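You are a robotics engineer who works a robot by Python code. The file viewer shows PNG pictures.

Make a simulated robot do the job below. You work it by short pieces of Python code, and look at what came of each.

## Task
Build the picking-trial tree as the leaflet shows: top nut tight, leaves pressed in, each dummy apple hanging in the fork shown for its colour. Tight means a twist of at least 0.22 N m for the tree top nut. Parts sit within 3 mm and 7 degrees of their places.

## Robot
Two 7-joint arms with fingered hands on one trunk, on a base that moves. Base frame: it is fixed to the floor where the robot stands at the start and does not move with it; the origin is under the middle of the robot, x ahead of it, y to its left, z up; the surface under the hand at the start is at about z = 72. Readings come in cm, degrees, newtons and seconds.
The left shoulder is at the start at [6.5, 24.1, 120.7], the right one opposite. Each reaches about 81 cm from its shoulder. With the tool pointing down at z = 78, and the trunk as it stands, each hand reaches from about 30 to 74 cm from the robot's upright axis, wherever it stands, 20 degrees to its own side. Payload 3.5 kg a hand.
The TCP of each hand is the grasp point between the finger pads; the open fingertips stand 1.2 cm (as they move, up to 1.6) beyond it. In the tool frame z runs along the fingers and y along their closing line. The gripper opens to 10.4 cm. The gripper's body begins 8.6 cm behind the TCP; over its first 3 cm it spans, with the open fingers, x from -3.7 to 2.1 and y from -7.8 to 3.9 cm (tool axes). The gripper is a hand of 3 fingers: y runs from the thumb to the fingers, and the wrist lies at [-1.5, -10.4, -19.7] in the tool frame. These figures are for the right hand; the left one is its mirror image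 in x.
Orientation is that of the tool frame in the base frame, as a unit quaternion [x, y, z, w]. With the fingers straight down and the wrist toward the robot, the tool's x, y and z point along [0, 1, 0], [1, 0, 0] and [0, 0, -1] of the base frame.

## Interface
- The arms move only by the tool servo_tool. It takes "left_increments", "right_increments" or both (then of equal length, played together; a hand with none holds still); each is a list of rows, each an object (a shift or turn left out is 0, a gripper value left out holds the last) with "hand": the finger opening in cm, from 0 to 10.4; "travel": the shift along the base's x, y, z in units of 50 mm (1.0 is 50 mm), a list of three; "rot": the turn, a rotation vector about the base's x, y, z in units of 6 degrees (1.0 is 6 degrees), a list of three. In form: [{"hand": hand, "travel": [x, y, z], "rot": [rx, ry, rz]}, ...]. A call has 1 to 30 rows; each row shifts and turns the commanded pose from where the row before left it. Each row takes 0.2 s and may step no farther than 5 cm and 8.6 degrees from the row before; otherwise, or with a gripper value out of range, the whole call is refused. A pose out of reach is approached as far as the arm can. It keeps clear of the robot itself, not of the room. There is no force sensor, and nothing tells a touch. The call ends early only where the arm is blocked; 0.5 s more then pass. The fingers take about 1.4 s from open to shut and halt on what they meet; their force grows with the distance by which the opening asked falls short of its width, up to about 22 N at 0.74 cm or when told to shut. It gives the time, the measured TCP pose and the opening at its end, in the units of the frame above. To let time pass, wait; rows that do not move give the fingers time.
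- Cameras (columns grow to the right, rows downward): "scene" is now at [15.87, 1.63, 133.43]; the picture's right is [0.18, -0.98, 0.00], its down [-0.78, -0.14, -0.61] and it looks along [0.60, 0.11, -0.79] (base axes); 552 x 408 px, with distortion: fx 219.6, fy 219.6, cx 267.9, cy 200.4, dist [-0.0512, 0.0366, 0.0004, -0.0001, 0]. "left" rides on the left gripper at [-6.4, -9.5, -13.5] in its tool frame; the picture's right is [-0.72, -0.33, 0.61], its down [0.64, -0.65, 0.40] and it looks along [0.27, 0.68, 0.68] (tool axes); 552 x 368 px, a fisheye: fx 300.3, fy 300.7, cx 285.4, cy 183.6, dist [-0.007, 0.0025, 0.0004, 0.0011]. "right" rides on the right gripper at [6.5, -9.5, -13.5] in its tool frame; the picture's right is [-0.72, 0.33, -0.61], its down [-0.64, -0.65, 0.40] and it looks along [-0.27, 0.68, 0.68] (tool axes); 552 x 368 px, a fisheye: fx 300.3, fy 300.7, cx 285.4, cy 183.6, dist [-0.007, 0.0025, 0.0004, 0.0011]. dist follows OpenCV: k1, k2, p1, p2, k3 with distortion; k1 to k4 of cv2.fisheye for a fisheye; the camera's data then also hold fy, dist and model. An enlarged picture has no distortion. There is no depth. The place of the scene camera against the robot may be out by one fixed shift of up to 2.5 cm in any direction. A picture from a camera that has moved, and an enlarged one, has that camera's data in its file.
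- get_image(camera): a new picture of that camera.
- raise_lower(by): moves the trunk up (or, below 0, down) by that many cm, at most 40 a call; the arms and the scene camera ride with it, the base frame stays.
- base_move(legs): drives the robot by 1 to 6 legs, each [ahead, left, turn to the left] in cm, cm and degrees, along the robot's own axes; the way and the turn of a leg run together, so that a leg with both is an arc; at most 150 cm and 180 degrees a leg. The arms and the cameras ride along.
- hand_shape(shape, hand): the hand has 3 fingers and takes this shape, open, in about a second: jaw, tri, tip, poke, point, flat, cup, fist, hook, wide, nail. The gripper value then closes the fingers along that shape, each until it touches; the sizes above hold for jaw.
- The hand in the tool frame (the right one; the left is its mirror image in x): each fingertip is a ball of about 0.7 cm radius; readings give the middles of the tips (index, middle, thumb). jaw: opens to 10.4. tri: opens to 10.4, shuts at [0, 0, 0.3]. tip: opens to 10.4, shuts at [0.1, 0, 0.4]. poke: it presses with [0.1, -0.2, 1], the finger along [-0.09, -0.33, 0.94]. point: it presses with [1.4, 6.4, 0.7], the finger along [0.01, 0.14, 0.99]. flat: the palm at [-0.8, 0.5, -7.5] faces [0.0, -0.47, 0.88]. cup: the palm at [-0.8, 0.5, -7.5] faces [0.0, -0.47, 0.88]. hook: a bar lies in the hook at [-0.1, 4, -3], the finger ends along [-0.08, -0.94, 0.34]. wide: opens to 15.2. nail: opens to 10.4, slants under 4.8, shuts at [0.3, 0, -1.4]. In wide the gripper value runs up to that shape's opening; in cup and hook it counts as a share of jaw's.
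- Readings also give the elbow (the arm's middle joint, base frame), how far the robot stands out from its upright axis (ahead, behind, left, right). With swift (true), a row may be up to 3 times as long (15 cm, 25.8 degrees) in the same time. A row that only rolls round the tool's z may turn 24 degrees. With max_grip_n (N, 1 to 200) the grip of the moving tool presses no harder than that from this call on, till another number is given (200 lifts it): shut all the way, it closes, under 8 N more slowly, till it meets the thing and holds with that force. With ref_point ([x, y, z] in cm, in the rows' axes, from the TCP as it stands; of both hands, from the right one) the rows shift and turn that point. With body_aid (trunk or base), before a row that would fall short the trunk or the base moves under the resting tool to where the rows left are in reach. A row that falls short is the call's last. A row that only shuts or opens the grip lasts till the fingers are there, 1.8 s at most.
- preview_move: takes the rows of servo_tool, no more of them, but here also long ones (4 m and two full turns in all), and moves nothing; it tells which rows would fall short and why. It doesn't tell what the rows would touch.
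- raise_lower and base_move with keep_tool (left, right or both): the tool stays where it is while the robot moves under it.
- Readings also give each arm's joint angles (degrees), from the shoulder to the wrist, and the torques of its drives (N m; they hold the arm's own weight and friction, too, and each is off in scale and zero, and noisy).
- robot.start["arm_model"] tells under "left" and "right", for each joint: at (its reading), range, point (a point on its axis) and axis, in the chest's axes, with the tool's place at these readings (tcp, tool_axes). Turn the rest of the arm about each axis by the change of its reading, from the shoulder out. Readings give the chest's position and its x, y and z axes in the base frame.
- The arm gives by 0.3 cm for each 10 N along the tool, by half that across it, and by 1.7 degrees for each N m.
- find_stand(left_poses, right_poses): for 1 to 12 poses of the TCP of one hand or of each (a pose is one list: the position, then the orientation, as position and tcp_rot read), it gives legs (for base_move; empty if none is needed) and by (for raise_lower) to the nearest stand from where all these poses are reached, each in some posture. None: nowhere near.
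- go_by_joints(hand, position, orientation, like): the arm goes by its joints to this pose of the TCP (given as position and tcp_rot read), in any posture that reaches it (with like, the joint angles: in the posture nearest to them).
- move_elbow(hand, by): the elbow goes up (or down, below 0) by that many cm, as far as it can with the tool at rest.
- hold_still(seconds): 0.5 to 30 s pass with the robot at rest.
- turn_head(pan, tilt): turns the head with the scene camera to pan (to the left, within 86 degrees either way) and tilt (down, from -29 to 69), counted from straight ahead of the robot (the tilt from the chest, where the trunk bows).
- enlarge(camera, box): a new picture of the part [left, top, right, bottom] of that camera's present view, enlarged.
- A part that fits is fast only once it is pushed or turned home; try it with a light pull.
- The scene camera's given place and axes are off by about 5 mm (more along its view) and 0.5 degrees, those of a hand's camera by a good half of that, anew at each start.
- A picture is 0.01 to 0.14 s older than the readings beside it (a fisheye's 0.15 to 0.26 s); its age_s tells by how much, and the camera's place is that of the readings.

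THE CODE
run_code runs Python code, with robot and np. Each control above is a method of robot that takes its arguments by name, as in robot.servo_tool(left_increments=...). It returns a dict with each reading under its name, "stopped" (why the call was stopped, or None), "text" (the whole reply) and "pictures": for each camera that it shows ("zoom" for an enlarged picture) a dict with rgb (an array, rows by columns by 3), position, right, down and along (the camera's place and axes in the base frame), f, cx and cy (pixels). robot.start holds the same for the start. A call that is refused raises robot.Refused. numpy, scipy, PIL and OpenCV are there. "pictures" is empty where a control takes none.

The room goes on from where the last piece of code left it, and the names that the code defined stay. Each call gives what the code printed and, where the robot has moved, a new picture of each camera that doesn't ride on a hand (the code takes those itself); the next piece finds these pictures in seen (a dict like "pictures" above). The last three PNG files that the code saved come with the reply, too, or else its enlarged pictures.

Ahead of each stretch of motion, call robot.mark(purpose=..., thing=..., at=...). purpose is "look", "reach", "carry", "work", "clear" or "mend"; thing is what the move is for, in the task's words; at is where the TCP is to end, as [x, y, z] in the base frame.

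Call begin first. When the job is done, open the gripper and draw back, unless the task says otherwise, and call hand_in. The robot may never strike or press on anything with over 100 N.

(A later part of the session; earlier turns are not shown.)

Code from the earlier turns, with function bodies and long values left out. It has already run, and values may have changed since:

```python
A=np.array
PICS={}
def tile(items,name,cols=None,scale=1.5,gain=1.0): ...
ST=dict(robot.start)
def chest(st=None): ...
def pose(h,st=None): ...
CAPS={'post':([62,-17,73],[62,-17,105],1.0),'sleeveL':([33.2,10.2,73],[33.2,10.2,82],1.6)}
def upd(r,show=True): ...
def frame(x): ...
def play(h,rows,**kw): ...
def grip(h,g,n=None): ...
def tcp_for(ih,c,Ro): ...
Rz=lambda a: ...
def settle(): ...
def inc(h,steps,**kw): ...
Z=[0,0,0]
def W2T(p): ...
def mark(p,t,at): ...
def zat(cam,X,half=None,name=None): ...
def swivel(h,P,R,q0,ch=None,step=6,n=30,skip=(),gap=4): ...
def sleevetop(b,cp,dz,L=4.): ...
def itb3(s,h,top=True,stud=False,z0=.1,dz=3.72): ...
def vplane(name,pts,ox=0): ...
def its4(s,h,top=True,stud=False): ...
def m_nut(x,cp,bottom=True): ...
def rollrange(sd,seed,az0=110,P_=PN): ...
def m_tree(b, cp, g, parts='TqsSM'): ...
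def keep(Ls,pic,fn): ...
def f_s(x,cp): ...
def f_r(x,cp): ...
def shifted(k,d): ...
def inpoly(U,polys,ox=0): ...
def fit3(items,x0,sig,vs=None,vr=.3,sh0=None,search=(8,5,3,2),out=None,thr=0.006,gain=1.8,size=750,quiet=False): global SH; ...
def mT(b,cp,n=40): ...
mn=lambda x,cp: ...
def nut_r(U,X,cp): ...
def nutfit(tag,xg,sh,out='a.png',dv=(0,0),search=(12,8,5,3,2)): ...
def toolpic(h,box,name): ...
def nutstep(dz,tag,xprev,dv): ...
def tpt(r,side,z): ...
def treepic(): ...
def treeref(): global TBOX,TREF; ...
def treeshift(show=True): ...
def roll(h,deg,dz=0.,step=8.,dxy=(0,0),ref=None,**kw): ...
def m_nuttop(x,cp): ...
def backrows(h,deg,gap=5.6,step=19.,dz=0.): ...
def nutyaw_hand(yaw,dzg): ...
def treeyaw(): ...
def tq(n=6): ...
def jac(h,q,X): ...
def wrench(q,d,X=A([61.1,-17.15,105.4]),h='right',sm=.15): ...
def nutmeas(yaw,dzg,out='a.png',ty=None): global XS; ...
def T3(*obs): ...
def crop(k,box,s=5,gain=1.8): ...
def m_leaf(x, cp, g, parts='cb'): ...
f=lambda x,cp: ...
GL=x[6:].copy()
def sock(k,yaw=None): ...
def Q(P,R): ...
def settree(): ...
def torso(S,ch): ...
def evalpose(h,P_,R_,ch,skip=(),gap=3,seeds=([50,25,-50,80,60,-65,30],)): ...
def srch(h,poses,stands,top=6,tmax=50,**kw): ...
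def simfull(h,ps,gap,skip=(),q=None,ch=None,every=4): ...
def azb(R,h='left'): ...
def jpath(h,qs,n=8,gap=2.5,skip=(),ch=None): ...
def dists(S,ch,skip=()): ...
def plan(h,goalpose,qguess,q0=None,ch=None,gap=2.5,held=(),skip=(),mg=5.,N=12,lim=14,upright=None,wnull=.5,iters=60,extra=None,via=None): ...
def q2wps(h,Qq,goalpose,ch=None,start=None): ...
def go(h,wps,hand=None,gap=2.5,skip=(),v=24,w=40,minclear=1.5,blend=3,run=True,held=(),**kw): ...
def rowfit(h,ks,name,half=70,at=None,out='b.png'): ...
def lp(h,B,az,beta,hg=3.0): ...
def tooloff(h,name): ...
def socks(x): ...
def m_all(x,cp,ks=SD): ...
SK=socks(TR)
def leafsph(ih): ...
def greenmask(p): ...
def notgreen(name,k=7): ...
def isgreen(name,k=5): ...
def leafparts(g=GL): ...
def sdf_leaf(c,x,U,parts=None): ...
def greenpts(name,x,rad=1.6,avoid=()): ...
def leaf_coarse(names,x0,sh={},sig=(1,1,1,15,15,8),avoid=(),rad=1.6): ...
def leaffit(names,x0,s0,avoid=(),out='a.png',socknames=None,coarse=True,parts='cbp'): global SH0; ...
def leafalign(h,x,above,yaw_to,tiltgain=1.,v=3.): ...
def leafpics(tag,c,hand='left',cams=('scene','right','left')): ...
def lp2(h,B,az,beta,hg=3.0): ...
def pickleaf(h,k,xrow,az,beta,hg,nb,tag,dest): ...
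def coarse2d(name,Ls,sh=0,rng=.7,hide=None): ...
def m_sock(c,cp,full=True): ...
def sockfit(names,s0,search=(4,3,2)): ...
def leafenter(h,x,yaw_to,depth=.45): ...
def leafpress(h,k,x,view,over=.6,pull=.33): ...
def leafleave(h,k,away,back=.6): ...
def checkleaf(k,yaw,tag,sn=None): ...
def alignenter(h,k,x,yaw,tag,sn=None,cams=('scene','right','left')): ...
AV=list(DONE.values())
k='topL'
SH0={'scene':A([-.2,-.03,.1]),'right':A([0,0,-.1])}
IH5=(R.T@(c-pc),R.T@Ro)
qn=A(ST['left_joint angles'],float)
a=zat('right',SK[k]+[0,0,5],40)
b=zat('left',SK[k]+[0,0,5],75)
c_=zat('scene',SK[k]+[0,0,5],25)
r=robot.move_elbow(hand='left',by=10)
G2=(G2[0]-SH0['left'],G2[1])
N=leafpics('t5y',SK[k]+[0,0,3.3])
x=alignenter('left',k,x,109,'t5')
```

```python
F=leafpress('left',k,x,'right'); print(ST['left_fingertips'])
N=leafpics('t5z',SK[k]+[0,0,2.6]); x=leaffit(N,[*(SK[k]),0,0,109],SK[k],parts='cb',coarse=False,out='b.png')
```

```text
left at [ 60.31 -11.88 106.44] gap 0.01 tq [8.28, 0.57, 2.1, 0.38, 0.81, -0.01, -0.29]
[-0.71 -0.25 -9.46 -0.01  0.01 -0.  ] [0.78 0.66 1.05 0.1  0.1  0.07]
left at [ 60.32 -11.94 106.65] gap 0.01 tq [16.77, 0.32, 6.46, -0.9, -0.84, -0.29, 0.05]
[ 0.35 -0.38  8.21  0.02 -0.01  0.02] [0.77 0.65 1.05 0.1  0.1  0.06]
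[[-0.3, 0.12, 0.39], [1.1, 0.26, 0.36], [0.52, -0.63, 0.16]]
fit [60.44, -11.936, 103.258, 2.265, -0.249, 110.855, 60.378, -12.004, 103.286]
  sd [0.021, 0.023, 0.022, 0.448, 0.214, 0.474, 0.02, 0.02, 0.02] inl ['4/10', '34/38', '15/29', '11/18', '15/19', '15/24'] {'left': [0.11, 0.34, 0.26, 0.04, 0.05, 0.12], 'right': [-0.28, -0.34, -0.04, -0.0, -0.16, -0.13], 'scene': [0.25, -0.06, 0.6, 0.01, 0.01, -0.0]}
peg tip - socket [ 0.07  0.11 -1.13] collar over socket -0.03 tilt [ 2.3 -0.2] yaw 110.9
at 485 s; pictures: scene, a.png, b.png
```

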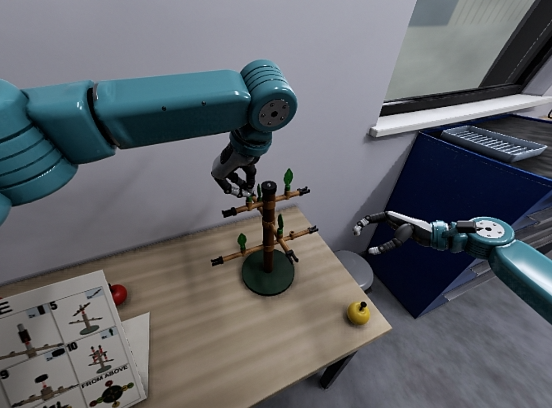

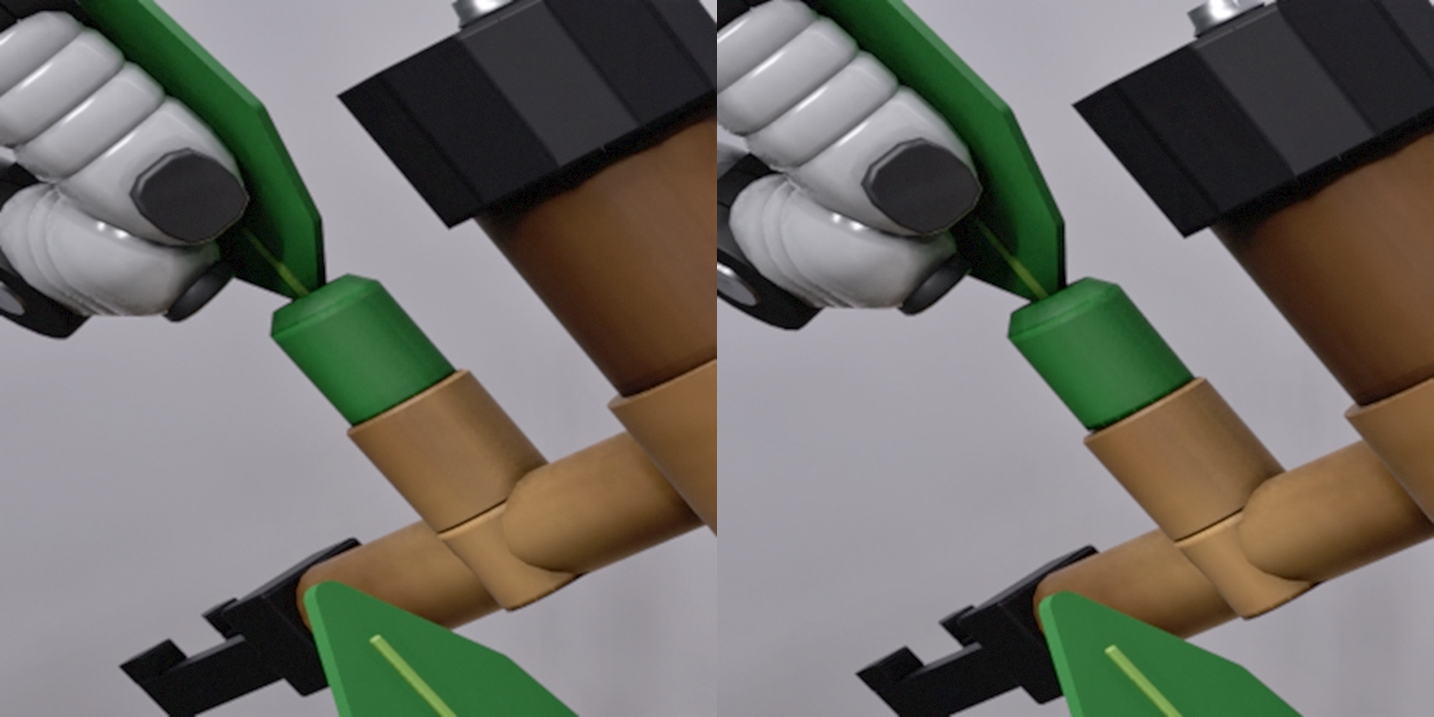

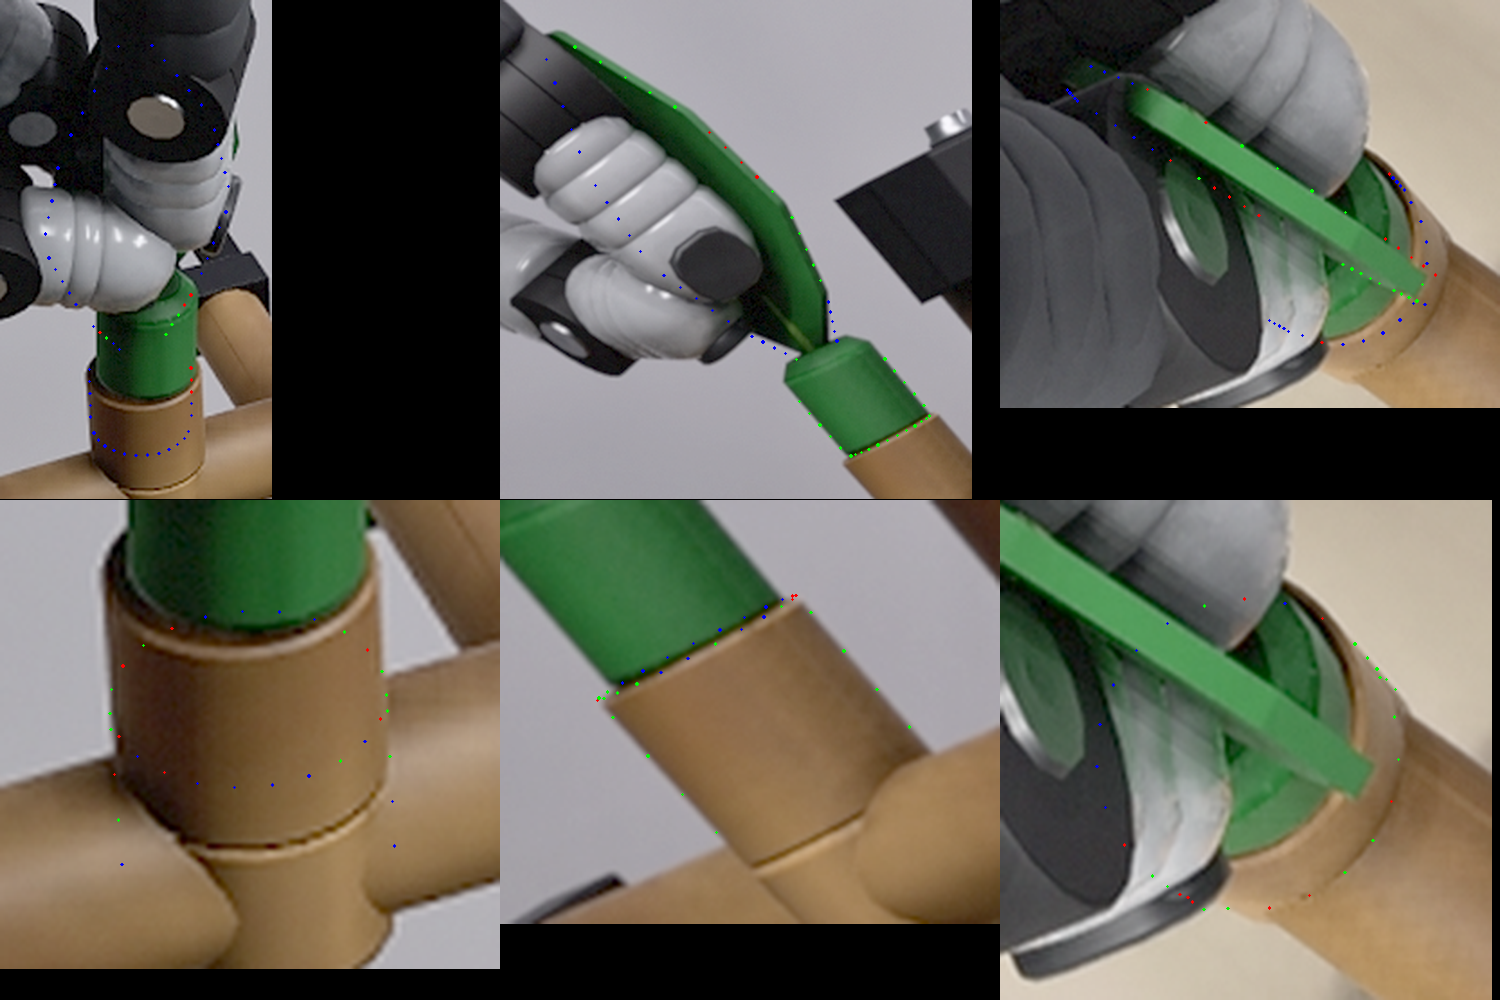

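```python
inc('left',[([0,0,-.85],Z,2),([0,0,.35],Z,1)]); 
mark('clear','leaf',pose('left')[0]+[0,2,5]); grip('left',0,1.); settle(); F()
N=leafpics('t5w',SK[k]+[0,0,2.6]); SH0={'scene':A([-.2,-.03,.1]),'right':A([-.1,-.1,-.2])}; x=leaffit(N,[*(SK[k]),0,0,109],SK[k],parts='cb',coarse=False,out='b.png')
p,R=pose('left'); pc=p+SH0['left']; c,Ro=frame(x); tips=A(ST['left_fingertips']); print(tips,'tips in leaf frame',((pc+tips@R.T-c)@Ro).round(2),'tool axes in the leaf frame',(Ro.T@R).round(2))
```

```text
left at [ 60.32 -12.   106.63] gap 0.01 tq [12.43, 0.96, 4.12, -0.55, -0.01, -0.11, -0.08]
gap 0.01 [[-0.54, 0.1, 0.45], [1.09, 0.2, 0.37], [0.4, -0.69, 0.24]] p [ 60.29 -11.99 106.63]
[ 1.31 -0.46 -0.51  0.    0.    0.02] [0.77 0.66 1.05 0.1  0.1  0.06]
fit [60.467, -12.017, 103.252, 0.981, -0.799, 102.349, 60.378, -12.004, 103.285]
  sd [0.022, 0.028, 0.023, 0.643, 0.256, 0.56, 0.02, 0.02, 0.02] inl ['1/6', '31/43', '10/15', '10/20', '12/16', '14/20'] {'left': [0.06, 0.54, 0.58, -0.01, -0.06, -0.01], 'right': [-0.21, -0.31, -0.2, 0.05, -0.0, 0.02], 'scene': [0.33, -0.08, 0.56, -0.05, 0.02, 0.01]}
peg tip - socket [ 0.1   0.01 -1.13] collar over socket -0.03 tilt [ 1.  -0.8] yaw 102.3
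[[-0.55  0.17  0.43]
 [ 1.17  0.25  0.43]
 [ 0.3  -0.68  0.31]] tips in leaf frame [[ 0.44 -0.72  3.65]
 [ 1.03  0.8   3.11]
 [ 0.01  0.4   3.78]] tool axes in the leaf frame [[ 0.3   0.86 -0.41]
 [ 0.91 -0.39 -0.16]
 [-0.3  -0.32 -0.9 ]]
at 487 s; pictures: scene, b.png
```

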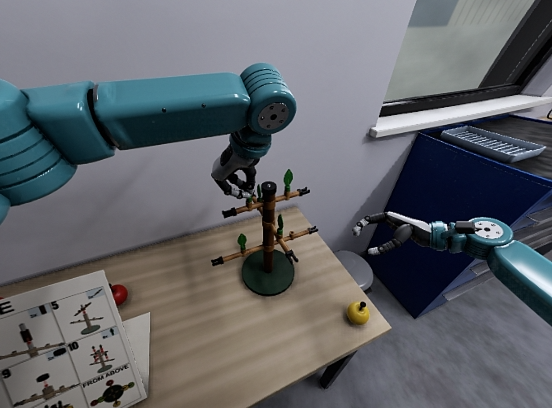

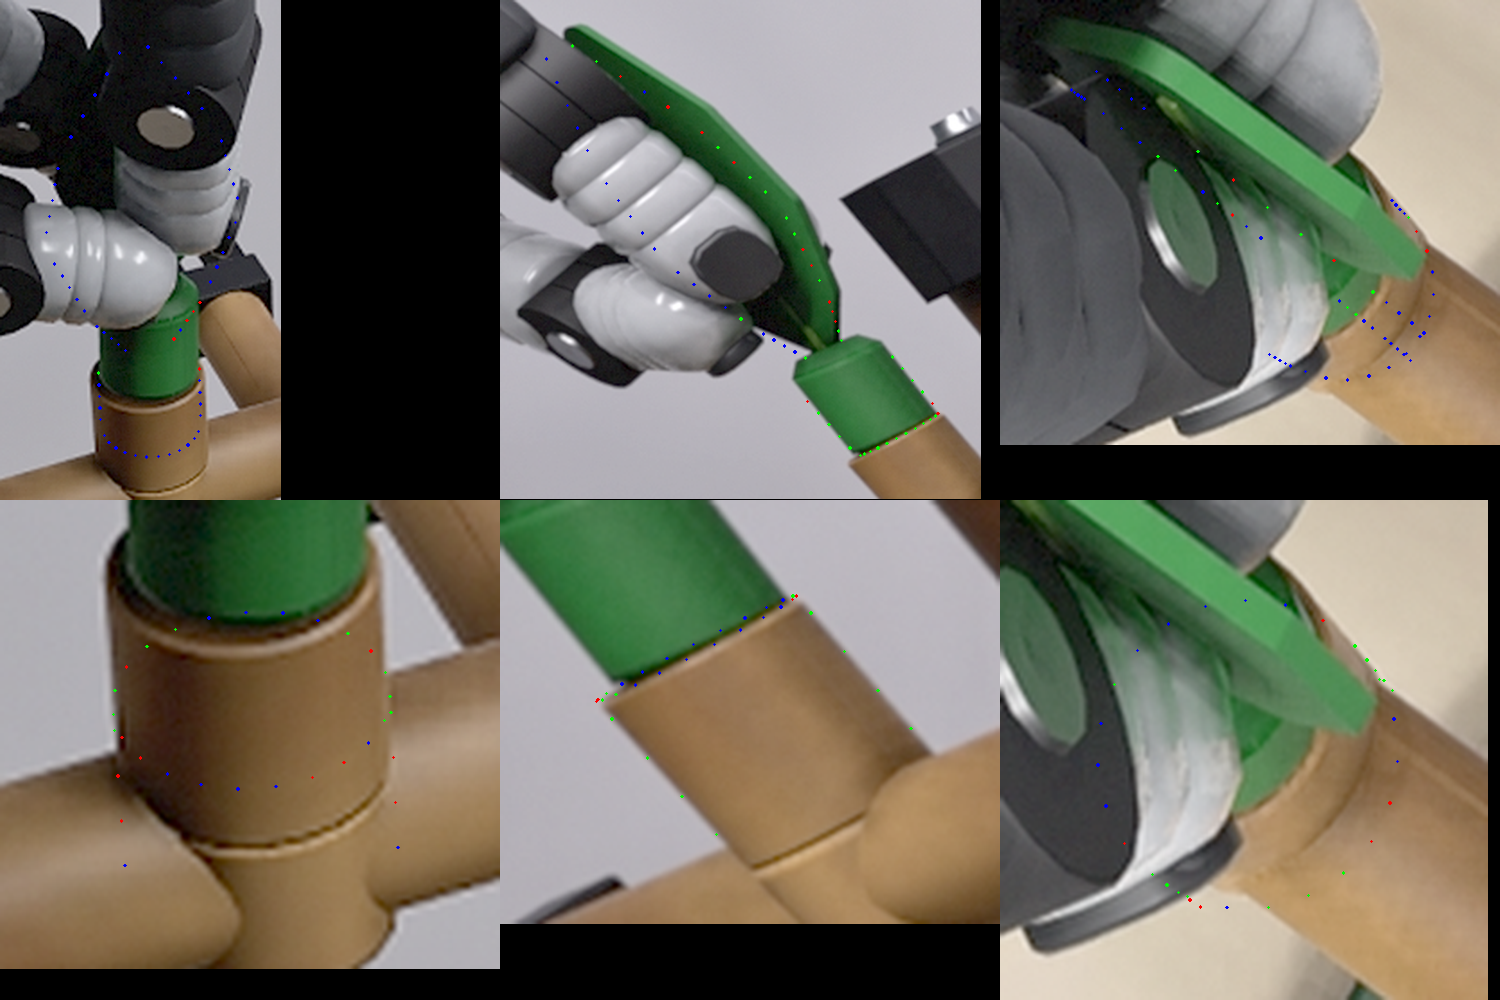

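```python
rows=[dict(hand=.8,travel=[-.22/5,.14/5,0]),dict(hand=1.8,travel=[-.05/5,.2/5,.1/5]),dict(hand=2.6,travel=[0,.1/5,.5/5]),dict(travel=[0,.1/5,1.5/5]),dict(travel=[0,.1/5,2/5]),dict(travel=[0,0,1.4/5])]
play('left',rows,max_grip_n=15); settle(); CAPS['L'+k]=(SK[k]+[0,0,1],SK[k]+[0,0,5],1.1)
SH0={'scene':A([-.15,-.03,.05]),'right':A([-.1,-.1,-.2])}
xc=checkleaf(k,105,'c5',sn=[0,1])
```

```text
fit [60.393, -11.996, 103.297, 0.026, -0.03, 113.325, 60.376, -12.011, 103.289]
  sd [0.024, 0.026, 0.022, 0.267, 0.195, 0.286, 0.02, 0.02, 0.02] inl ['7/14', '54/58', '40/46', '10/18', '12/24'] {'left': [0.07, 0.25, -0.24, 0.14, 0.07, -0.04], 'right': [-0.04, 0.11, -0.14, -0.1, -0.21, 0.01], 'scene': [0.33, -0.11, 0.55, 0.02, 0.03, 0.01]}
peg tip - socket [ 0.02  0.01 -1.09] collar over socket 0.01 tilt [ 0. -0.] yaw 113.3
at 490 s; pictures: scene, b.png
```

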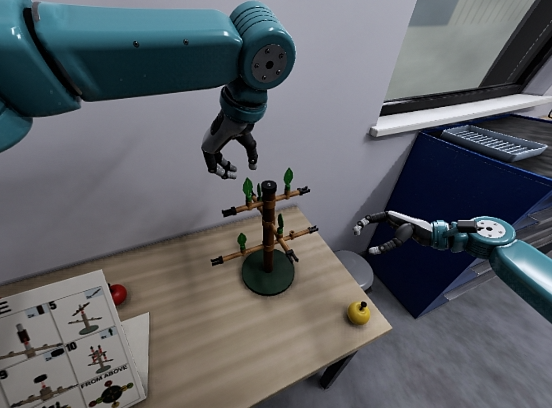

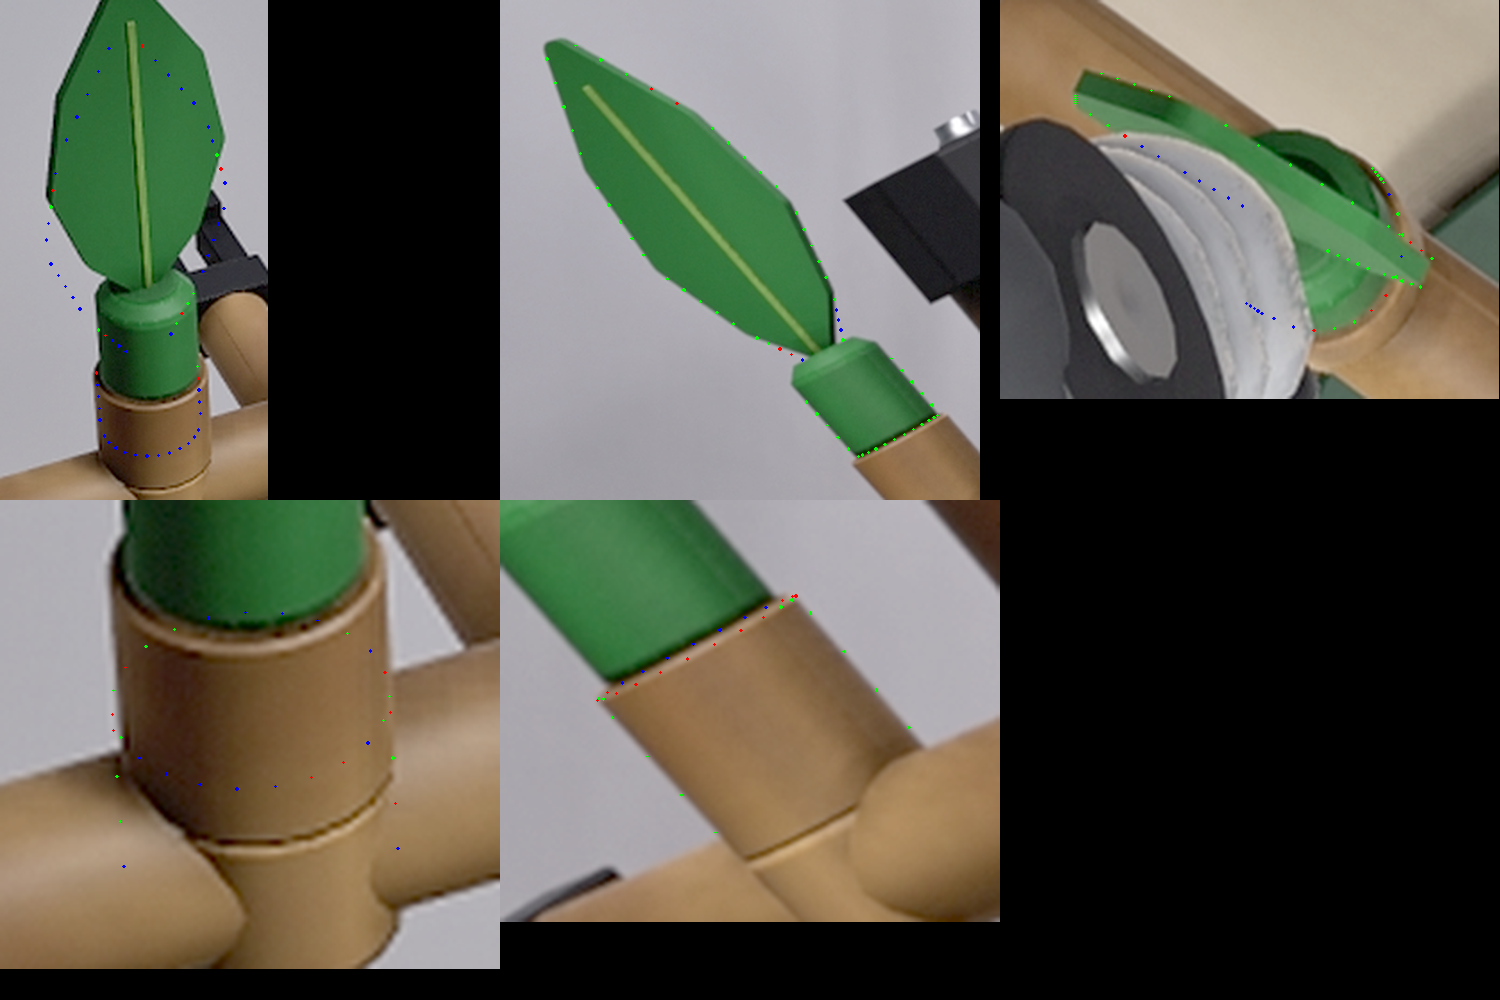

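```python
def leafonly(names,x0,sh0,out='b.png'):
    its=[(n,lambda x,cp:m_leaf(x[:6],cp,GL,'cb'),notgreen(n)) for n in names]
    return fit3(its,x0,[.01,.01,.01,3,3,8],vs={'scene':.3,'right':.3,'left':.3},vr=.05,sh0=sh0,out=out,search=(8,6,4,3,2),size=700)
xc=leafonly(['sc5','rc5','lc5'],[*SK[k],0,0,113],{'scene':A([-.12,-.05,0.]),'right':A([-.04,.11,-.14]),'left':A([.07,.25,-.24])})
xc=leafonly(['rc5'],[*SK[k],0,0,113],{'right':A([-.04,.11,-.14])},out=None)
xc=leafonly(['lc5'],[*SK[k],0,0,113],{'left':A([.07,.25,-.24])},out=None)
d=SK['topL']-SK['topR']; print(np.degrees(np.arctan2(d[1],d[0])))
a=zat('right',SK[k]+[0,0,.3],12); b=zat('right',SK['topR']+[0,0,.3],14); tile([a,b],'a.png',gain=1.5)
```

```text
fit [60.378, -12.006, 103.288, 0.05, 0.156, 113.536]
  sd [0.01, 0.01, 0.01, 0.1, 0.083, 0.22] inl ['47/56', '54/58', '35/42'] {'left': [0.06, 0.31, -0.54, 0.01, 0.02, -0.0], 'right': [0.01, 0.24, -0.15, -0.01, -0.01, 0.01], 'scene': [0.15, -0.08, -0.24, 0.0, -0.01, -0.0]}
fit [60.379, -12.006, 103.288, 0.954, -0.003, 112.972]
  sd [0.01, 0.01, 0.01, 0.894, 0.392, 0.446] inl ['55/58'] {'right': [0.01, 0.2, -0.16, -0.0, -0.0, 0.0]}
fit [60.379, -12.006, 103.287, -1.324, -0.332, 113.777]
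  sd [0.01, 0.01, 0.01, 0.363, 0.16, 0.243] inl ['32/37'] {'left': [0.05, 0.3, -0.1, 0.0, 0.0, -0.0]}
104.88365260662934
at 490 s; pictures: a.png
```

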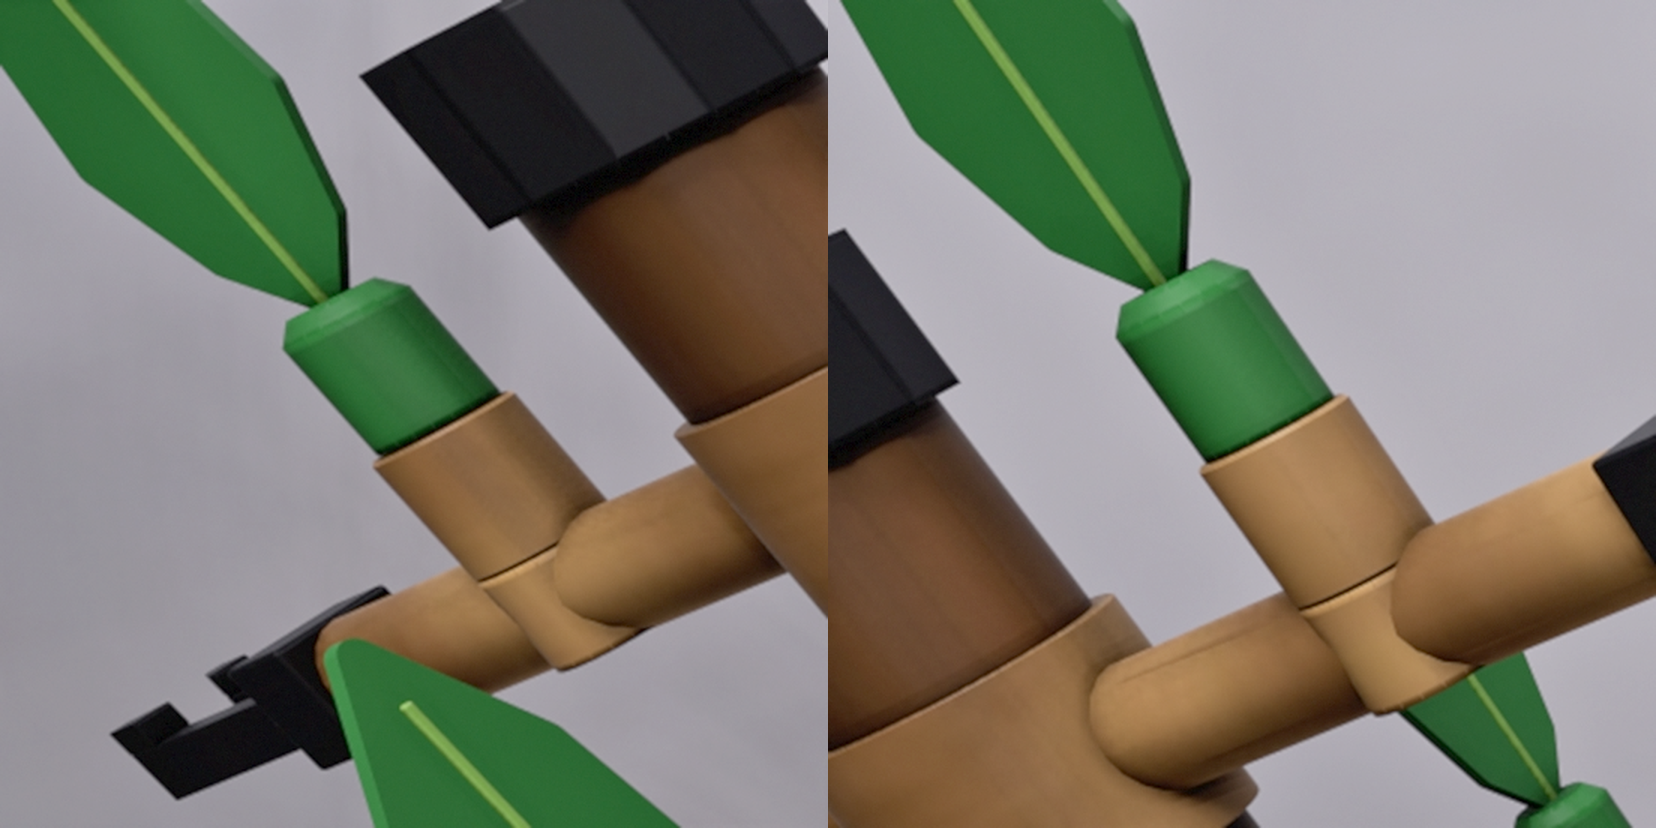

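```python
Gp=lp2('left',SK[k],113.5-180,58,3.0); Gp=(Gp[0]-A([0,.15,0]),Gp[1]); G=(Gp[0]+[0,0,4.5],Gp[1])
mark('mend','leaf',Gp[0]); print(azb(pose('left')[1]),azb(G[1]))
go('left',[G,Gp],hand=3.0,gap=3,skip=('LtopL',),minclear=1.2,blend=1.5,v=14); settle()
N=leafpics('m5',SK[k]+[0,0,2.6]); xc=leafonly(N,[*SK[k],0,0,113.5],{'scene':A([.15,-.08,-.24]),'right':A([0,.2,-.15]),'left':A([.07,.25,-.1])})
p,R=pose('left'); e=R.T@(SK[k]+[0,0,3]-SH['left'][:3]-tooloff('left','lm5'))-A([.27,-.22,.37]); print('pinch error',e.round(2),(R@e).round(2))
```

```text
(-24, 64, -18) (-77, 57, 10)
rows 11 err 0.01 margin 10 q [ 118.   20. -111.  115.   46.  -80.  146.] {'post': 2.3, 'brT': 3.0} every row is in reach
left at [ 56.51 -24.73 106.8 ] err [-0.09 -0.25  0.02] [-0.1  0.1 -0.3] gap 2.97 q [ 118.   20. -111.  114.   46.  -79.  146.] t 492.2
fit [60.378, -12.006, 103.288, 1.461, -0.246, 112.743]
  sd [0.01, 0.01, 0.01, 0.386, 0.222, 0.535] inl ['14/18', '50/53', '1/1'] {'left': [0.09, 0.23, -0.09, 0.0, 0.0, -0.0], 'right': [0.05, 0.24, -0.2, -0.0, 0.0, -0.0], 'scene': [0.19, -0.09, -0.12, 0.0, -0.0, 0.0]}
pinch error [ 0.14 -0.14 -0.23] [-0.25  0.15  0.1 ]
at 493 s; pictures: scene
```

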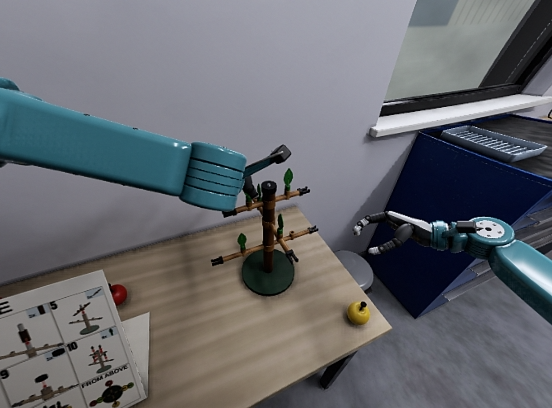

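```python
tile([PICS[n] for n in N],'a.png',gain=1.4,cols=3)
xl=leaf_coarse(['lm5'],[*SK[k],0,0,113.5],sig=(.4,.4,.3,.1,.1,.1),rad=1.0); print(xl)
```

```text
[ 60.6  -11.88 103.19  -0.    -0.   113.5 ]
at 493 s; pictures: none, as the robot has not moved
```

View a.png

```text
The path a.png is not an absolute path, it should start with `/`. Maybe you meant /a.png?
```

```python
import os; print(os.getcwd())
tile([PICS[n] for n in N],'c.png',gain=1.4,cols=3)
```

```text
/workdir/runs/start0
at 493 s; pictures: none, as the robot has not moved
```

```python
tile([PICS[n] for n in N],'a.png',gain=1.4,cols=3,scale=1.)
```

```text
at 493 s; pictures: a.png
```

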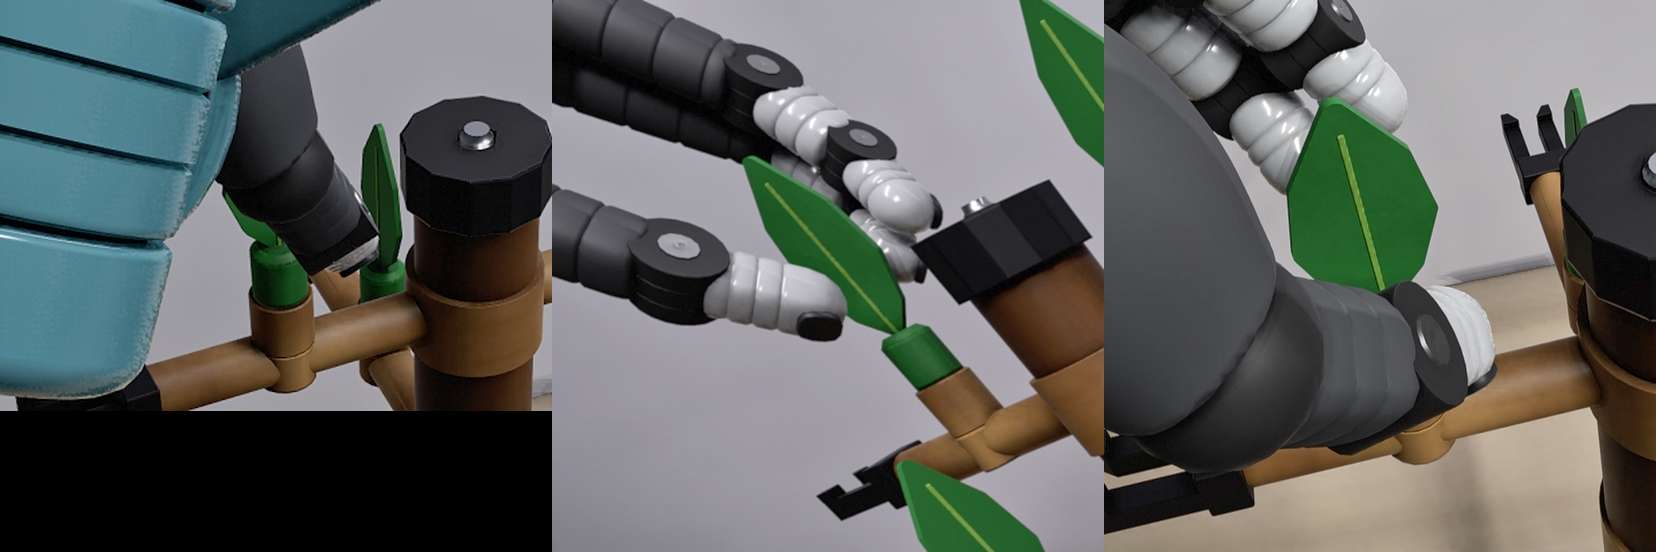

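```python
inc('left',[([0,.42,0],Z,1)]); tb=A(ST['left_joint torques']); grip('left',0,12)
p,R=pose('left'); rp=(SK[k]+[0,0,3]-p); rp=R@A([.27,-.22,.37])
inc('left',[([0,0,-.35],[0,0,-11],4)],ref_point=[float(v) for v in rp]); settle(); print(ST['left_fingertips'])
wrench(ST['left_joint angles'],A(ST['left_joint torques'])-tb,X=SK[k]+[0,0,3],h='left',sm=.1)
N=leafpics('m6',SK[k]+[0,0,2.6]); xc=leafonly(N[:2],[*SK[k],0,0,105],{'scene':A([.15,-.08,-.24]),'right':A([0,.2,-.15])})
tile([PICS[n] for n in N],'a.png',gain=1.4,cols=3,scale=1.)
```

```text
left at [ 60.44 -11.92 106.82] gap 2.97 tq [12.91, 0.83, 5.44, -1.35, -0.79, -0.22, -0.03]
gap 0.02 [[-0.49, 0.61, 0.41], [1.11, 0.51, 0.31], [0.02, -0.74, 0.12]] p [ 60.43 -11.95 106.77]
left at [ 60.43 -11.97 106.61] gap 0.01 tq [10.23, 0.53, 3.38, -0.98, -0.25, -0.14, -0.19]
[[-0.6, 0.68, 0.4], [1.11, 0.51, 0.31], [-0.14, -0.7, 0.26]]
[ 0.29 -0.02 -4.75  0.    0.   -0.02] [1.4  1.14 1.13 0.1  0.1  0.13]
fit [60.378, -12.006, 103.288, -1.312, 0.718, 104.014]
  sd [0.01, 0.01, 0.01, 0.128, 0.15, 0.548] inl ['24/32', '41/43'] {'right': [-0.04, 0.22, -0.15, 0.0, 0.01, 0.0], 'scene': [0.33, -0.12, -0.35, -0.0, -0.01, -0.0]}
at 497 s; pictures: scene, b.png, a.png
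```

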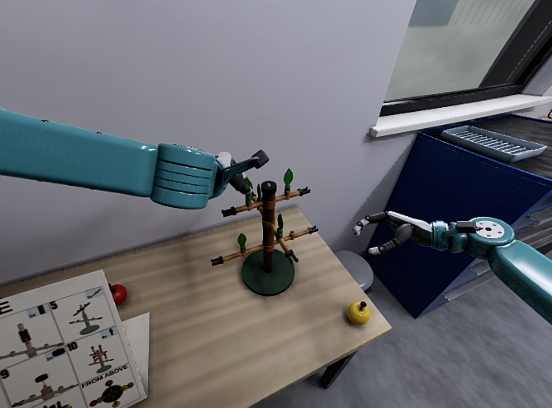

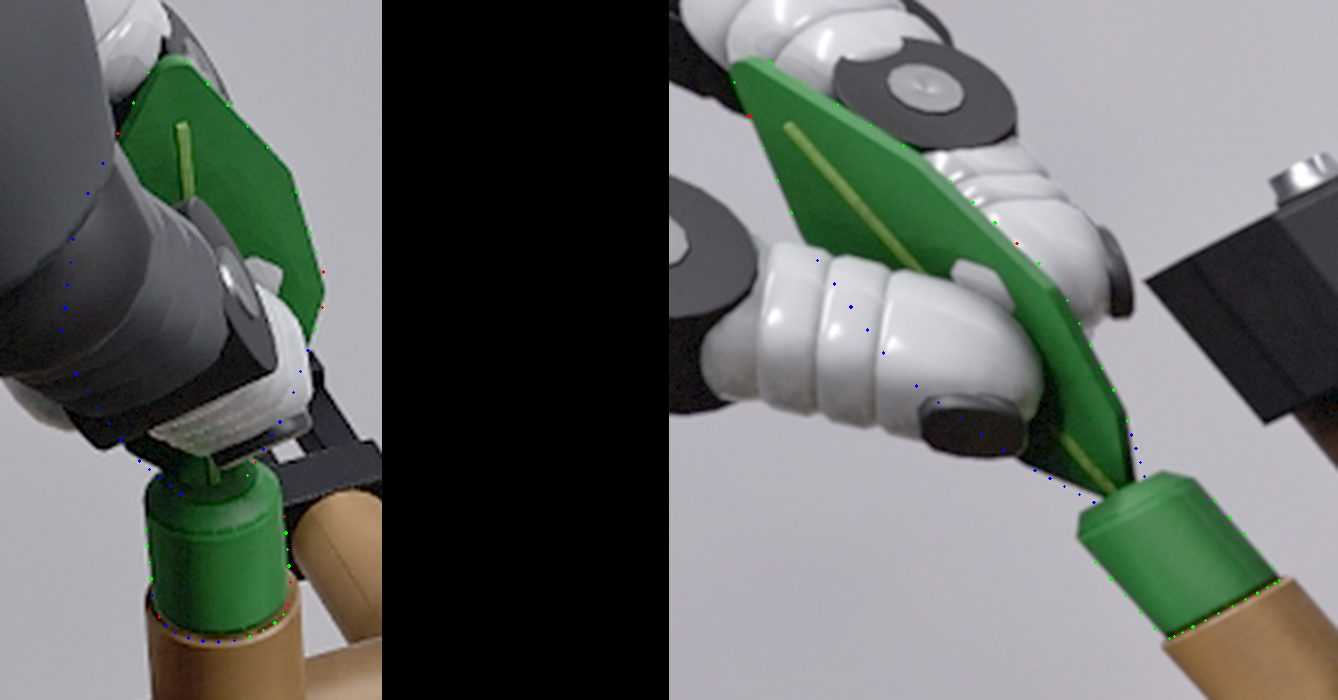

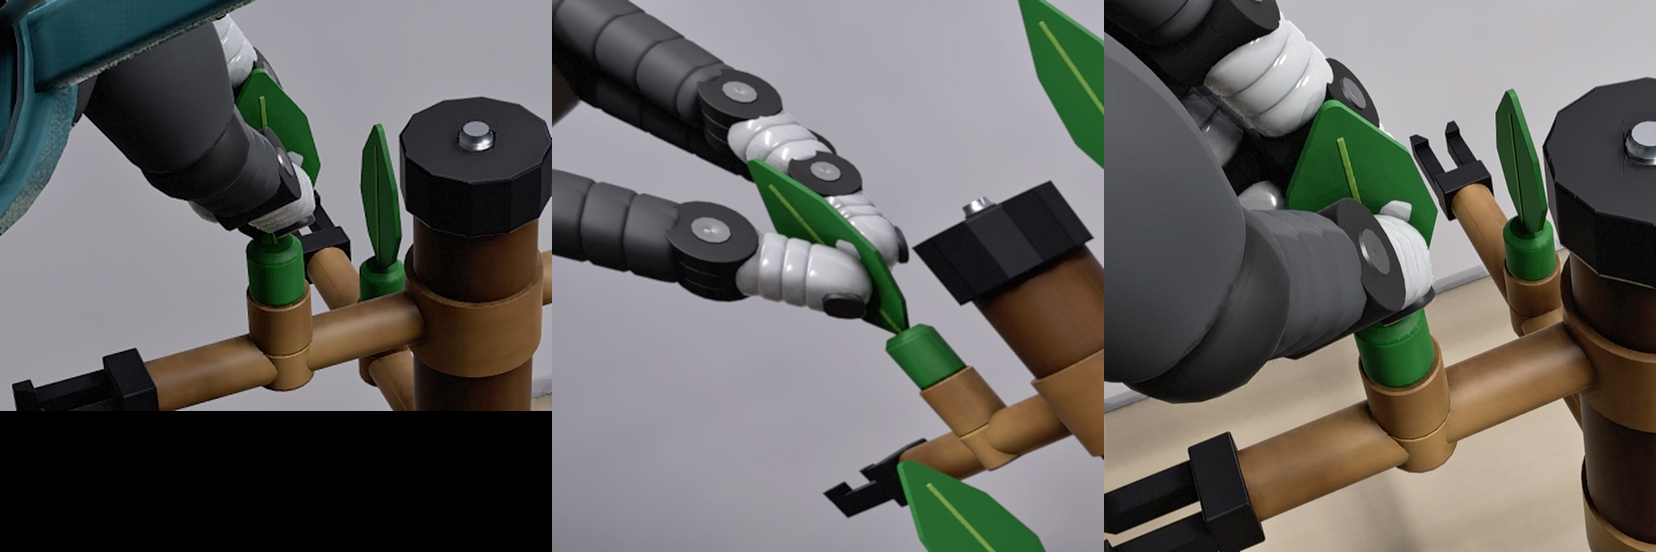

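```python
F=lambda:wrench(ST['left_joint angles'],A(ST['left_joint torques'])-tb,X=SK[k]+[0,0,3],h='left',sm=.1)
mark('work','leaf',pose('left')[0])
inc('left',[([0,0,-.25],Z,1),([0,0,.85],Z,3)]); settle(); F(); pb=zat('right',SK[k]+[0,0,.6],20)
inc('left',[([0,0,-.55],Z,2)]); mark('clear','leaf',pose('left')[0]+[0,0,5]); grip('left',3.0,15); settle()
N=leafpics('m7',SK[k]+[0,0,2.6]); xc=leafonly(N[:2],[*SK[k],0,0,105],{'scene':A([.15,-.08,-.24]),'right':A([0,.2,-.15])})
tile([pb,zat('right',SK[k]+[0,0,.6],20)],'a.png',gain=1.4,scale=1.)
```

```text
left at [ 60.46 -11.92 106.8 ] gap 0.01 tq [15.06, 0.52, 7.23, -2.22, -1.36, -0.4, 0.05]
[ 0.71 -0.81  4.6   0.03 -0.02  0.09] [1.38 1.12 1.13 0.1  0.1  0.13]
left at [ 60.52 -11.88 106.76] gap 0.01 tq [11.07, 1.02, 4.38, -0.85, -0.5, -0.24, -0.04]
gap 2.89 [[-0.57, 2.25, 0.44], [1.07, 2.21, 0.43], [0.04, -2.31, 0.23]] p [ 60.51 -11.93 106.5 ]
fit [60.378, -12.006, 103.288, -0.36, 0.84, 100.803]
  sd [0.01, 0.01, 0.01, 0.34, 0.194, 0.335] inl ['17/22', '47/54'] {'right': [0.07, 0.48, -0.2, -0.0, 0.0, 0.0], 'scene': [0.3, -0.17, -0.4, 0.0, -0.0, -0.0]}
at 501 s; pictures: scene, b.png, a.png
```

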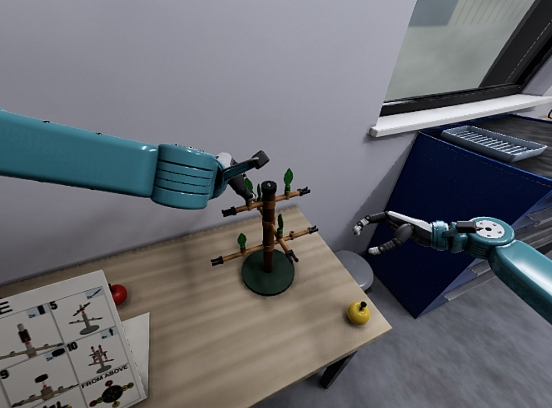

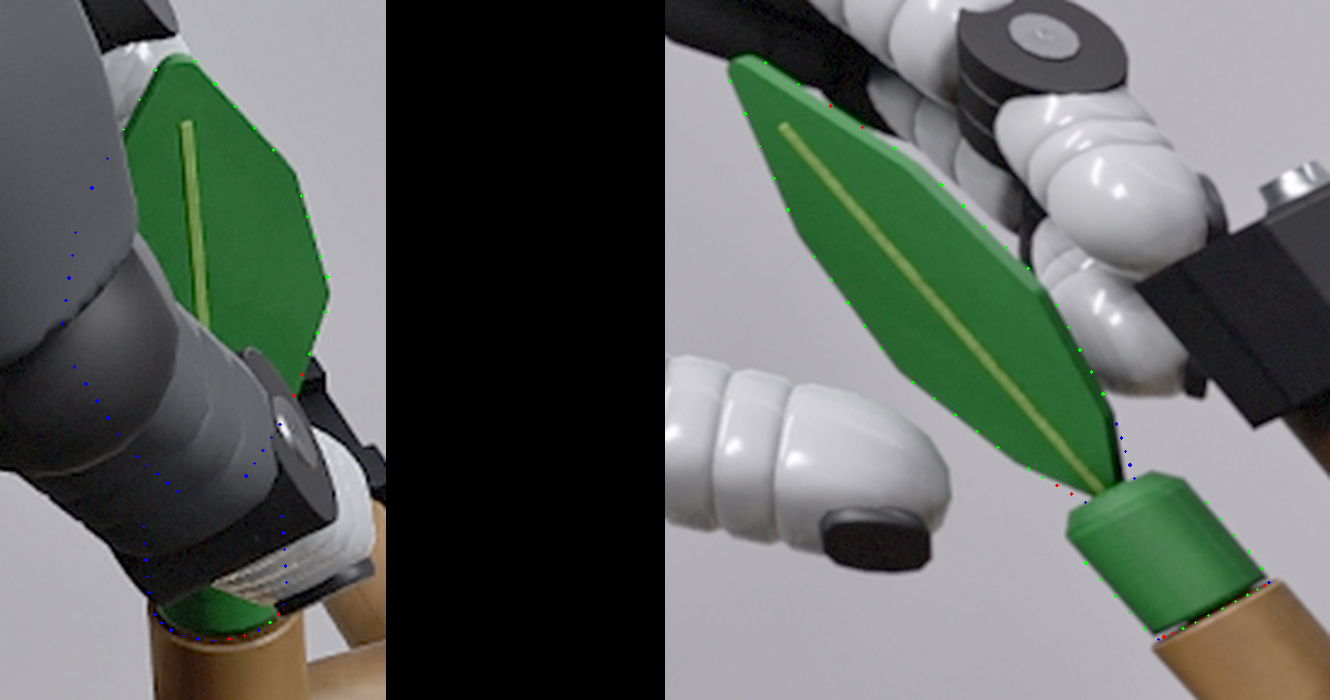

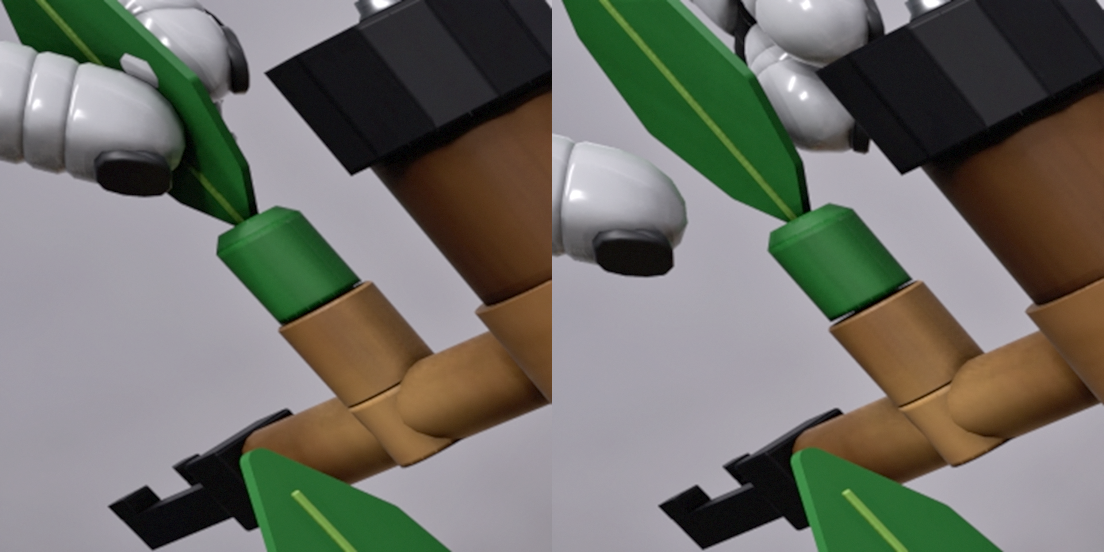

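```python
mark('work','leaf',pose('left')[0]); p,R=pose('left'); rp=[float(v) for v in R@A([.27,-.22,.37])]
inc('left',[([0,0,.2],[0,0,2],1)],ref_point=rp); grip('left',0,13)
inc('left',[([0,0,-.75],[0,0,1],3)],ref_point=rp); settle(); F(); pb=zat('right',SK[k]+[0,0,.6],20)
N=leafpics('m8',SK[k]+[0,0,2.6]); xc=leafonly(N[:2],[*SK[k],0,0,105],{'scene':A([.15,-.08,-.24]),'right':A([0,.2,-.15])})
tile([pb],'a.png',gain=1.4,scale=1.)
```

```text
left at [ 60.37 -11.98 106.59] gap 2.89 tq [12.75, -0.15, 5.75, -1.29, -0.7, -0.21, 0.04]
gap 0.01 [[-0.58, 0.67, 0.28], [1.06, 0.46, 0.43], [0.06, -0.69, 0.32]] p [ 60.4  -12.01 106.55]
left at [ 60.38 -12.16 106.49] gap 0.01 tq [7.38, 0.19, 1.18, 0.2, 0.82, -0.19, -0.28]
[ -1.45   0.61 -10.2   -0.01  -0.01   0.1 ] [1.41 1.11 1.12 0.1  0.1  0.14]
fit [60.379, -12.005, 103.288, -1.437, -0.173, 112.43]
  sd [0.01, 0.01, 0.01, 0.14, 0.148, 0.624] inl ['25/31', '40/43'] {'right': [-0.39, -0.37, -0.15, 0.0, 0.01, -0.0], 'scene': [0.31, -0.12, -0.37, -0.0, -0.01, -0.0]}
at 505 s; pictures: scene, b.png, a.png
```

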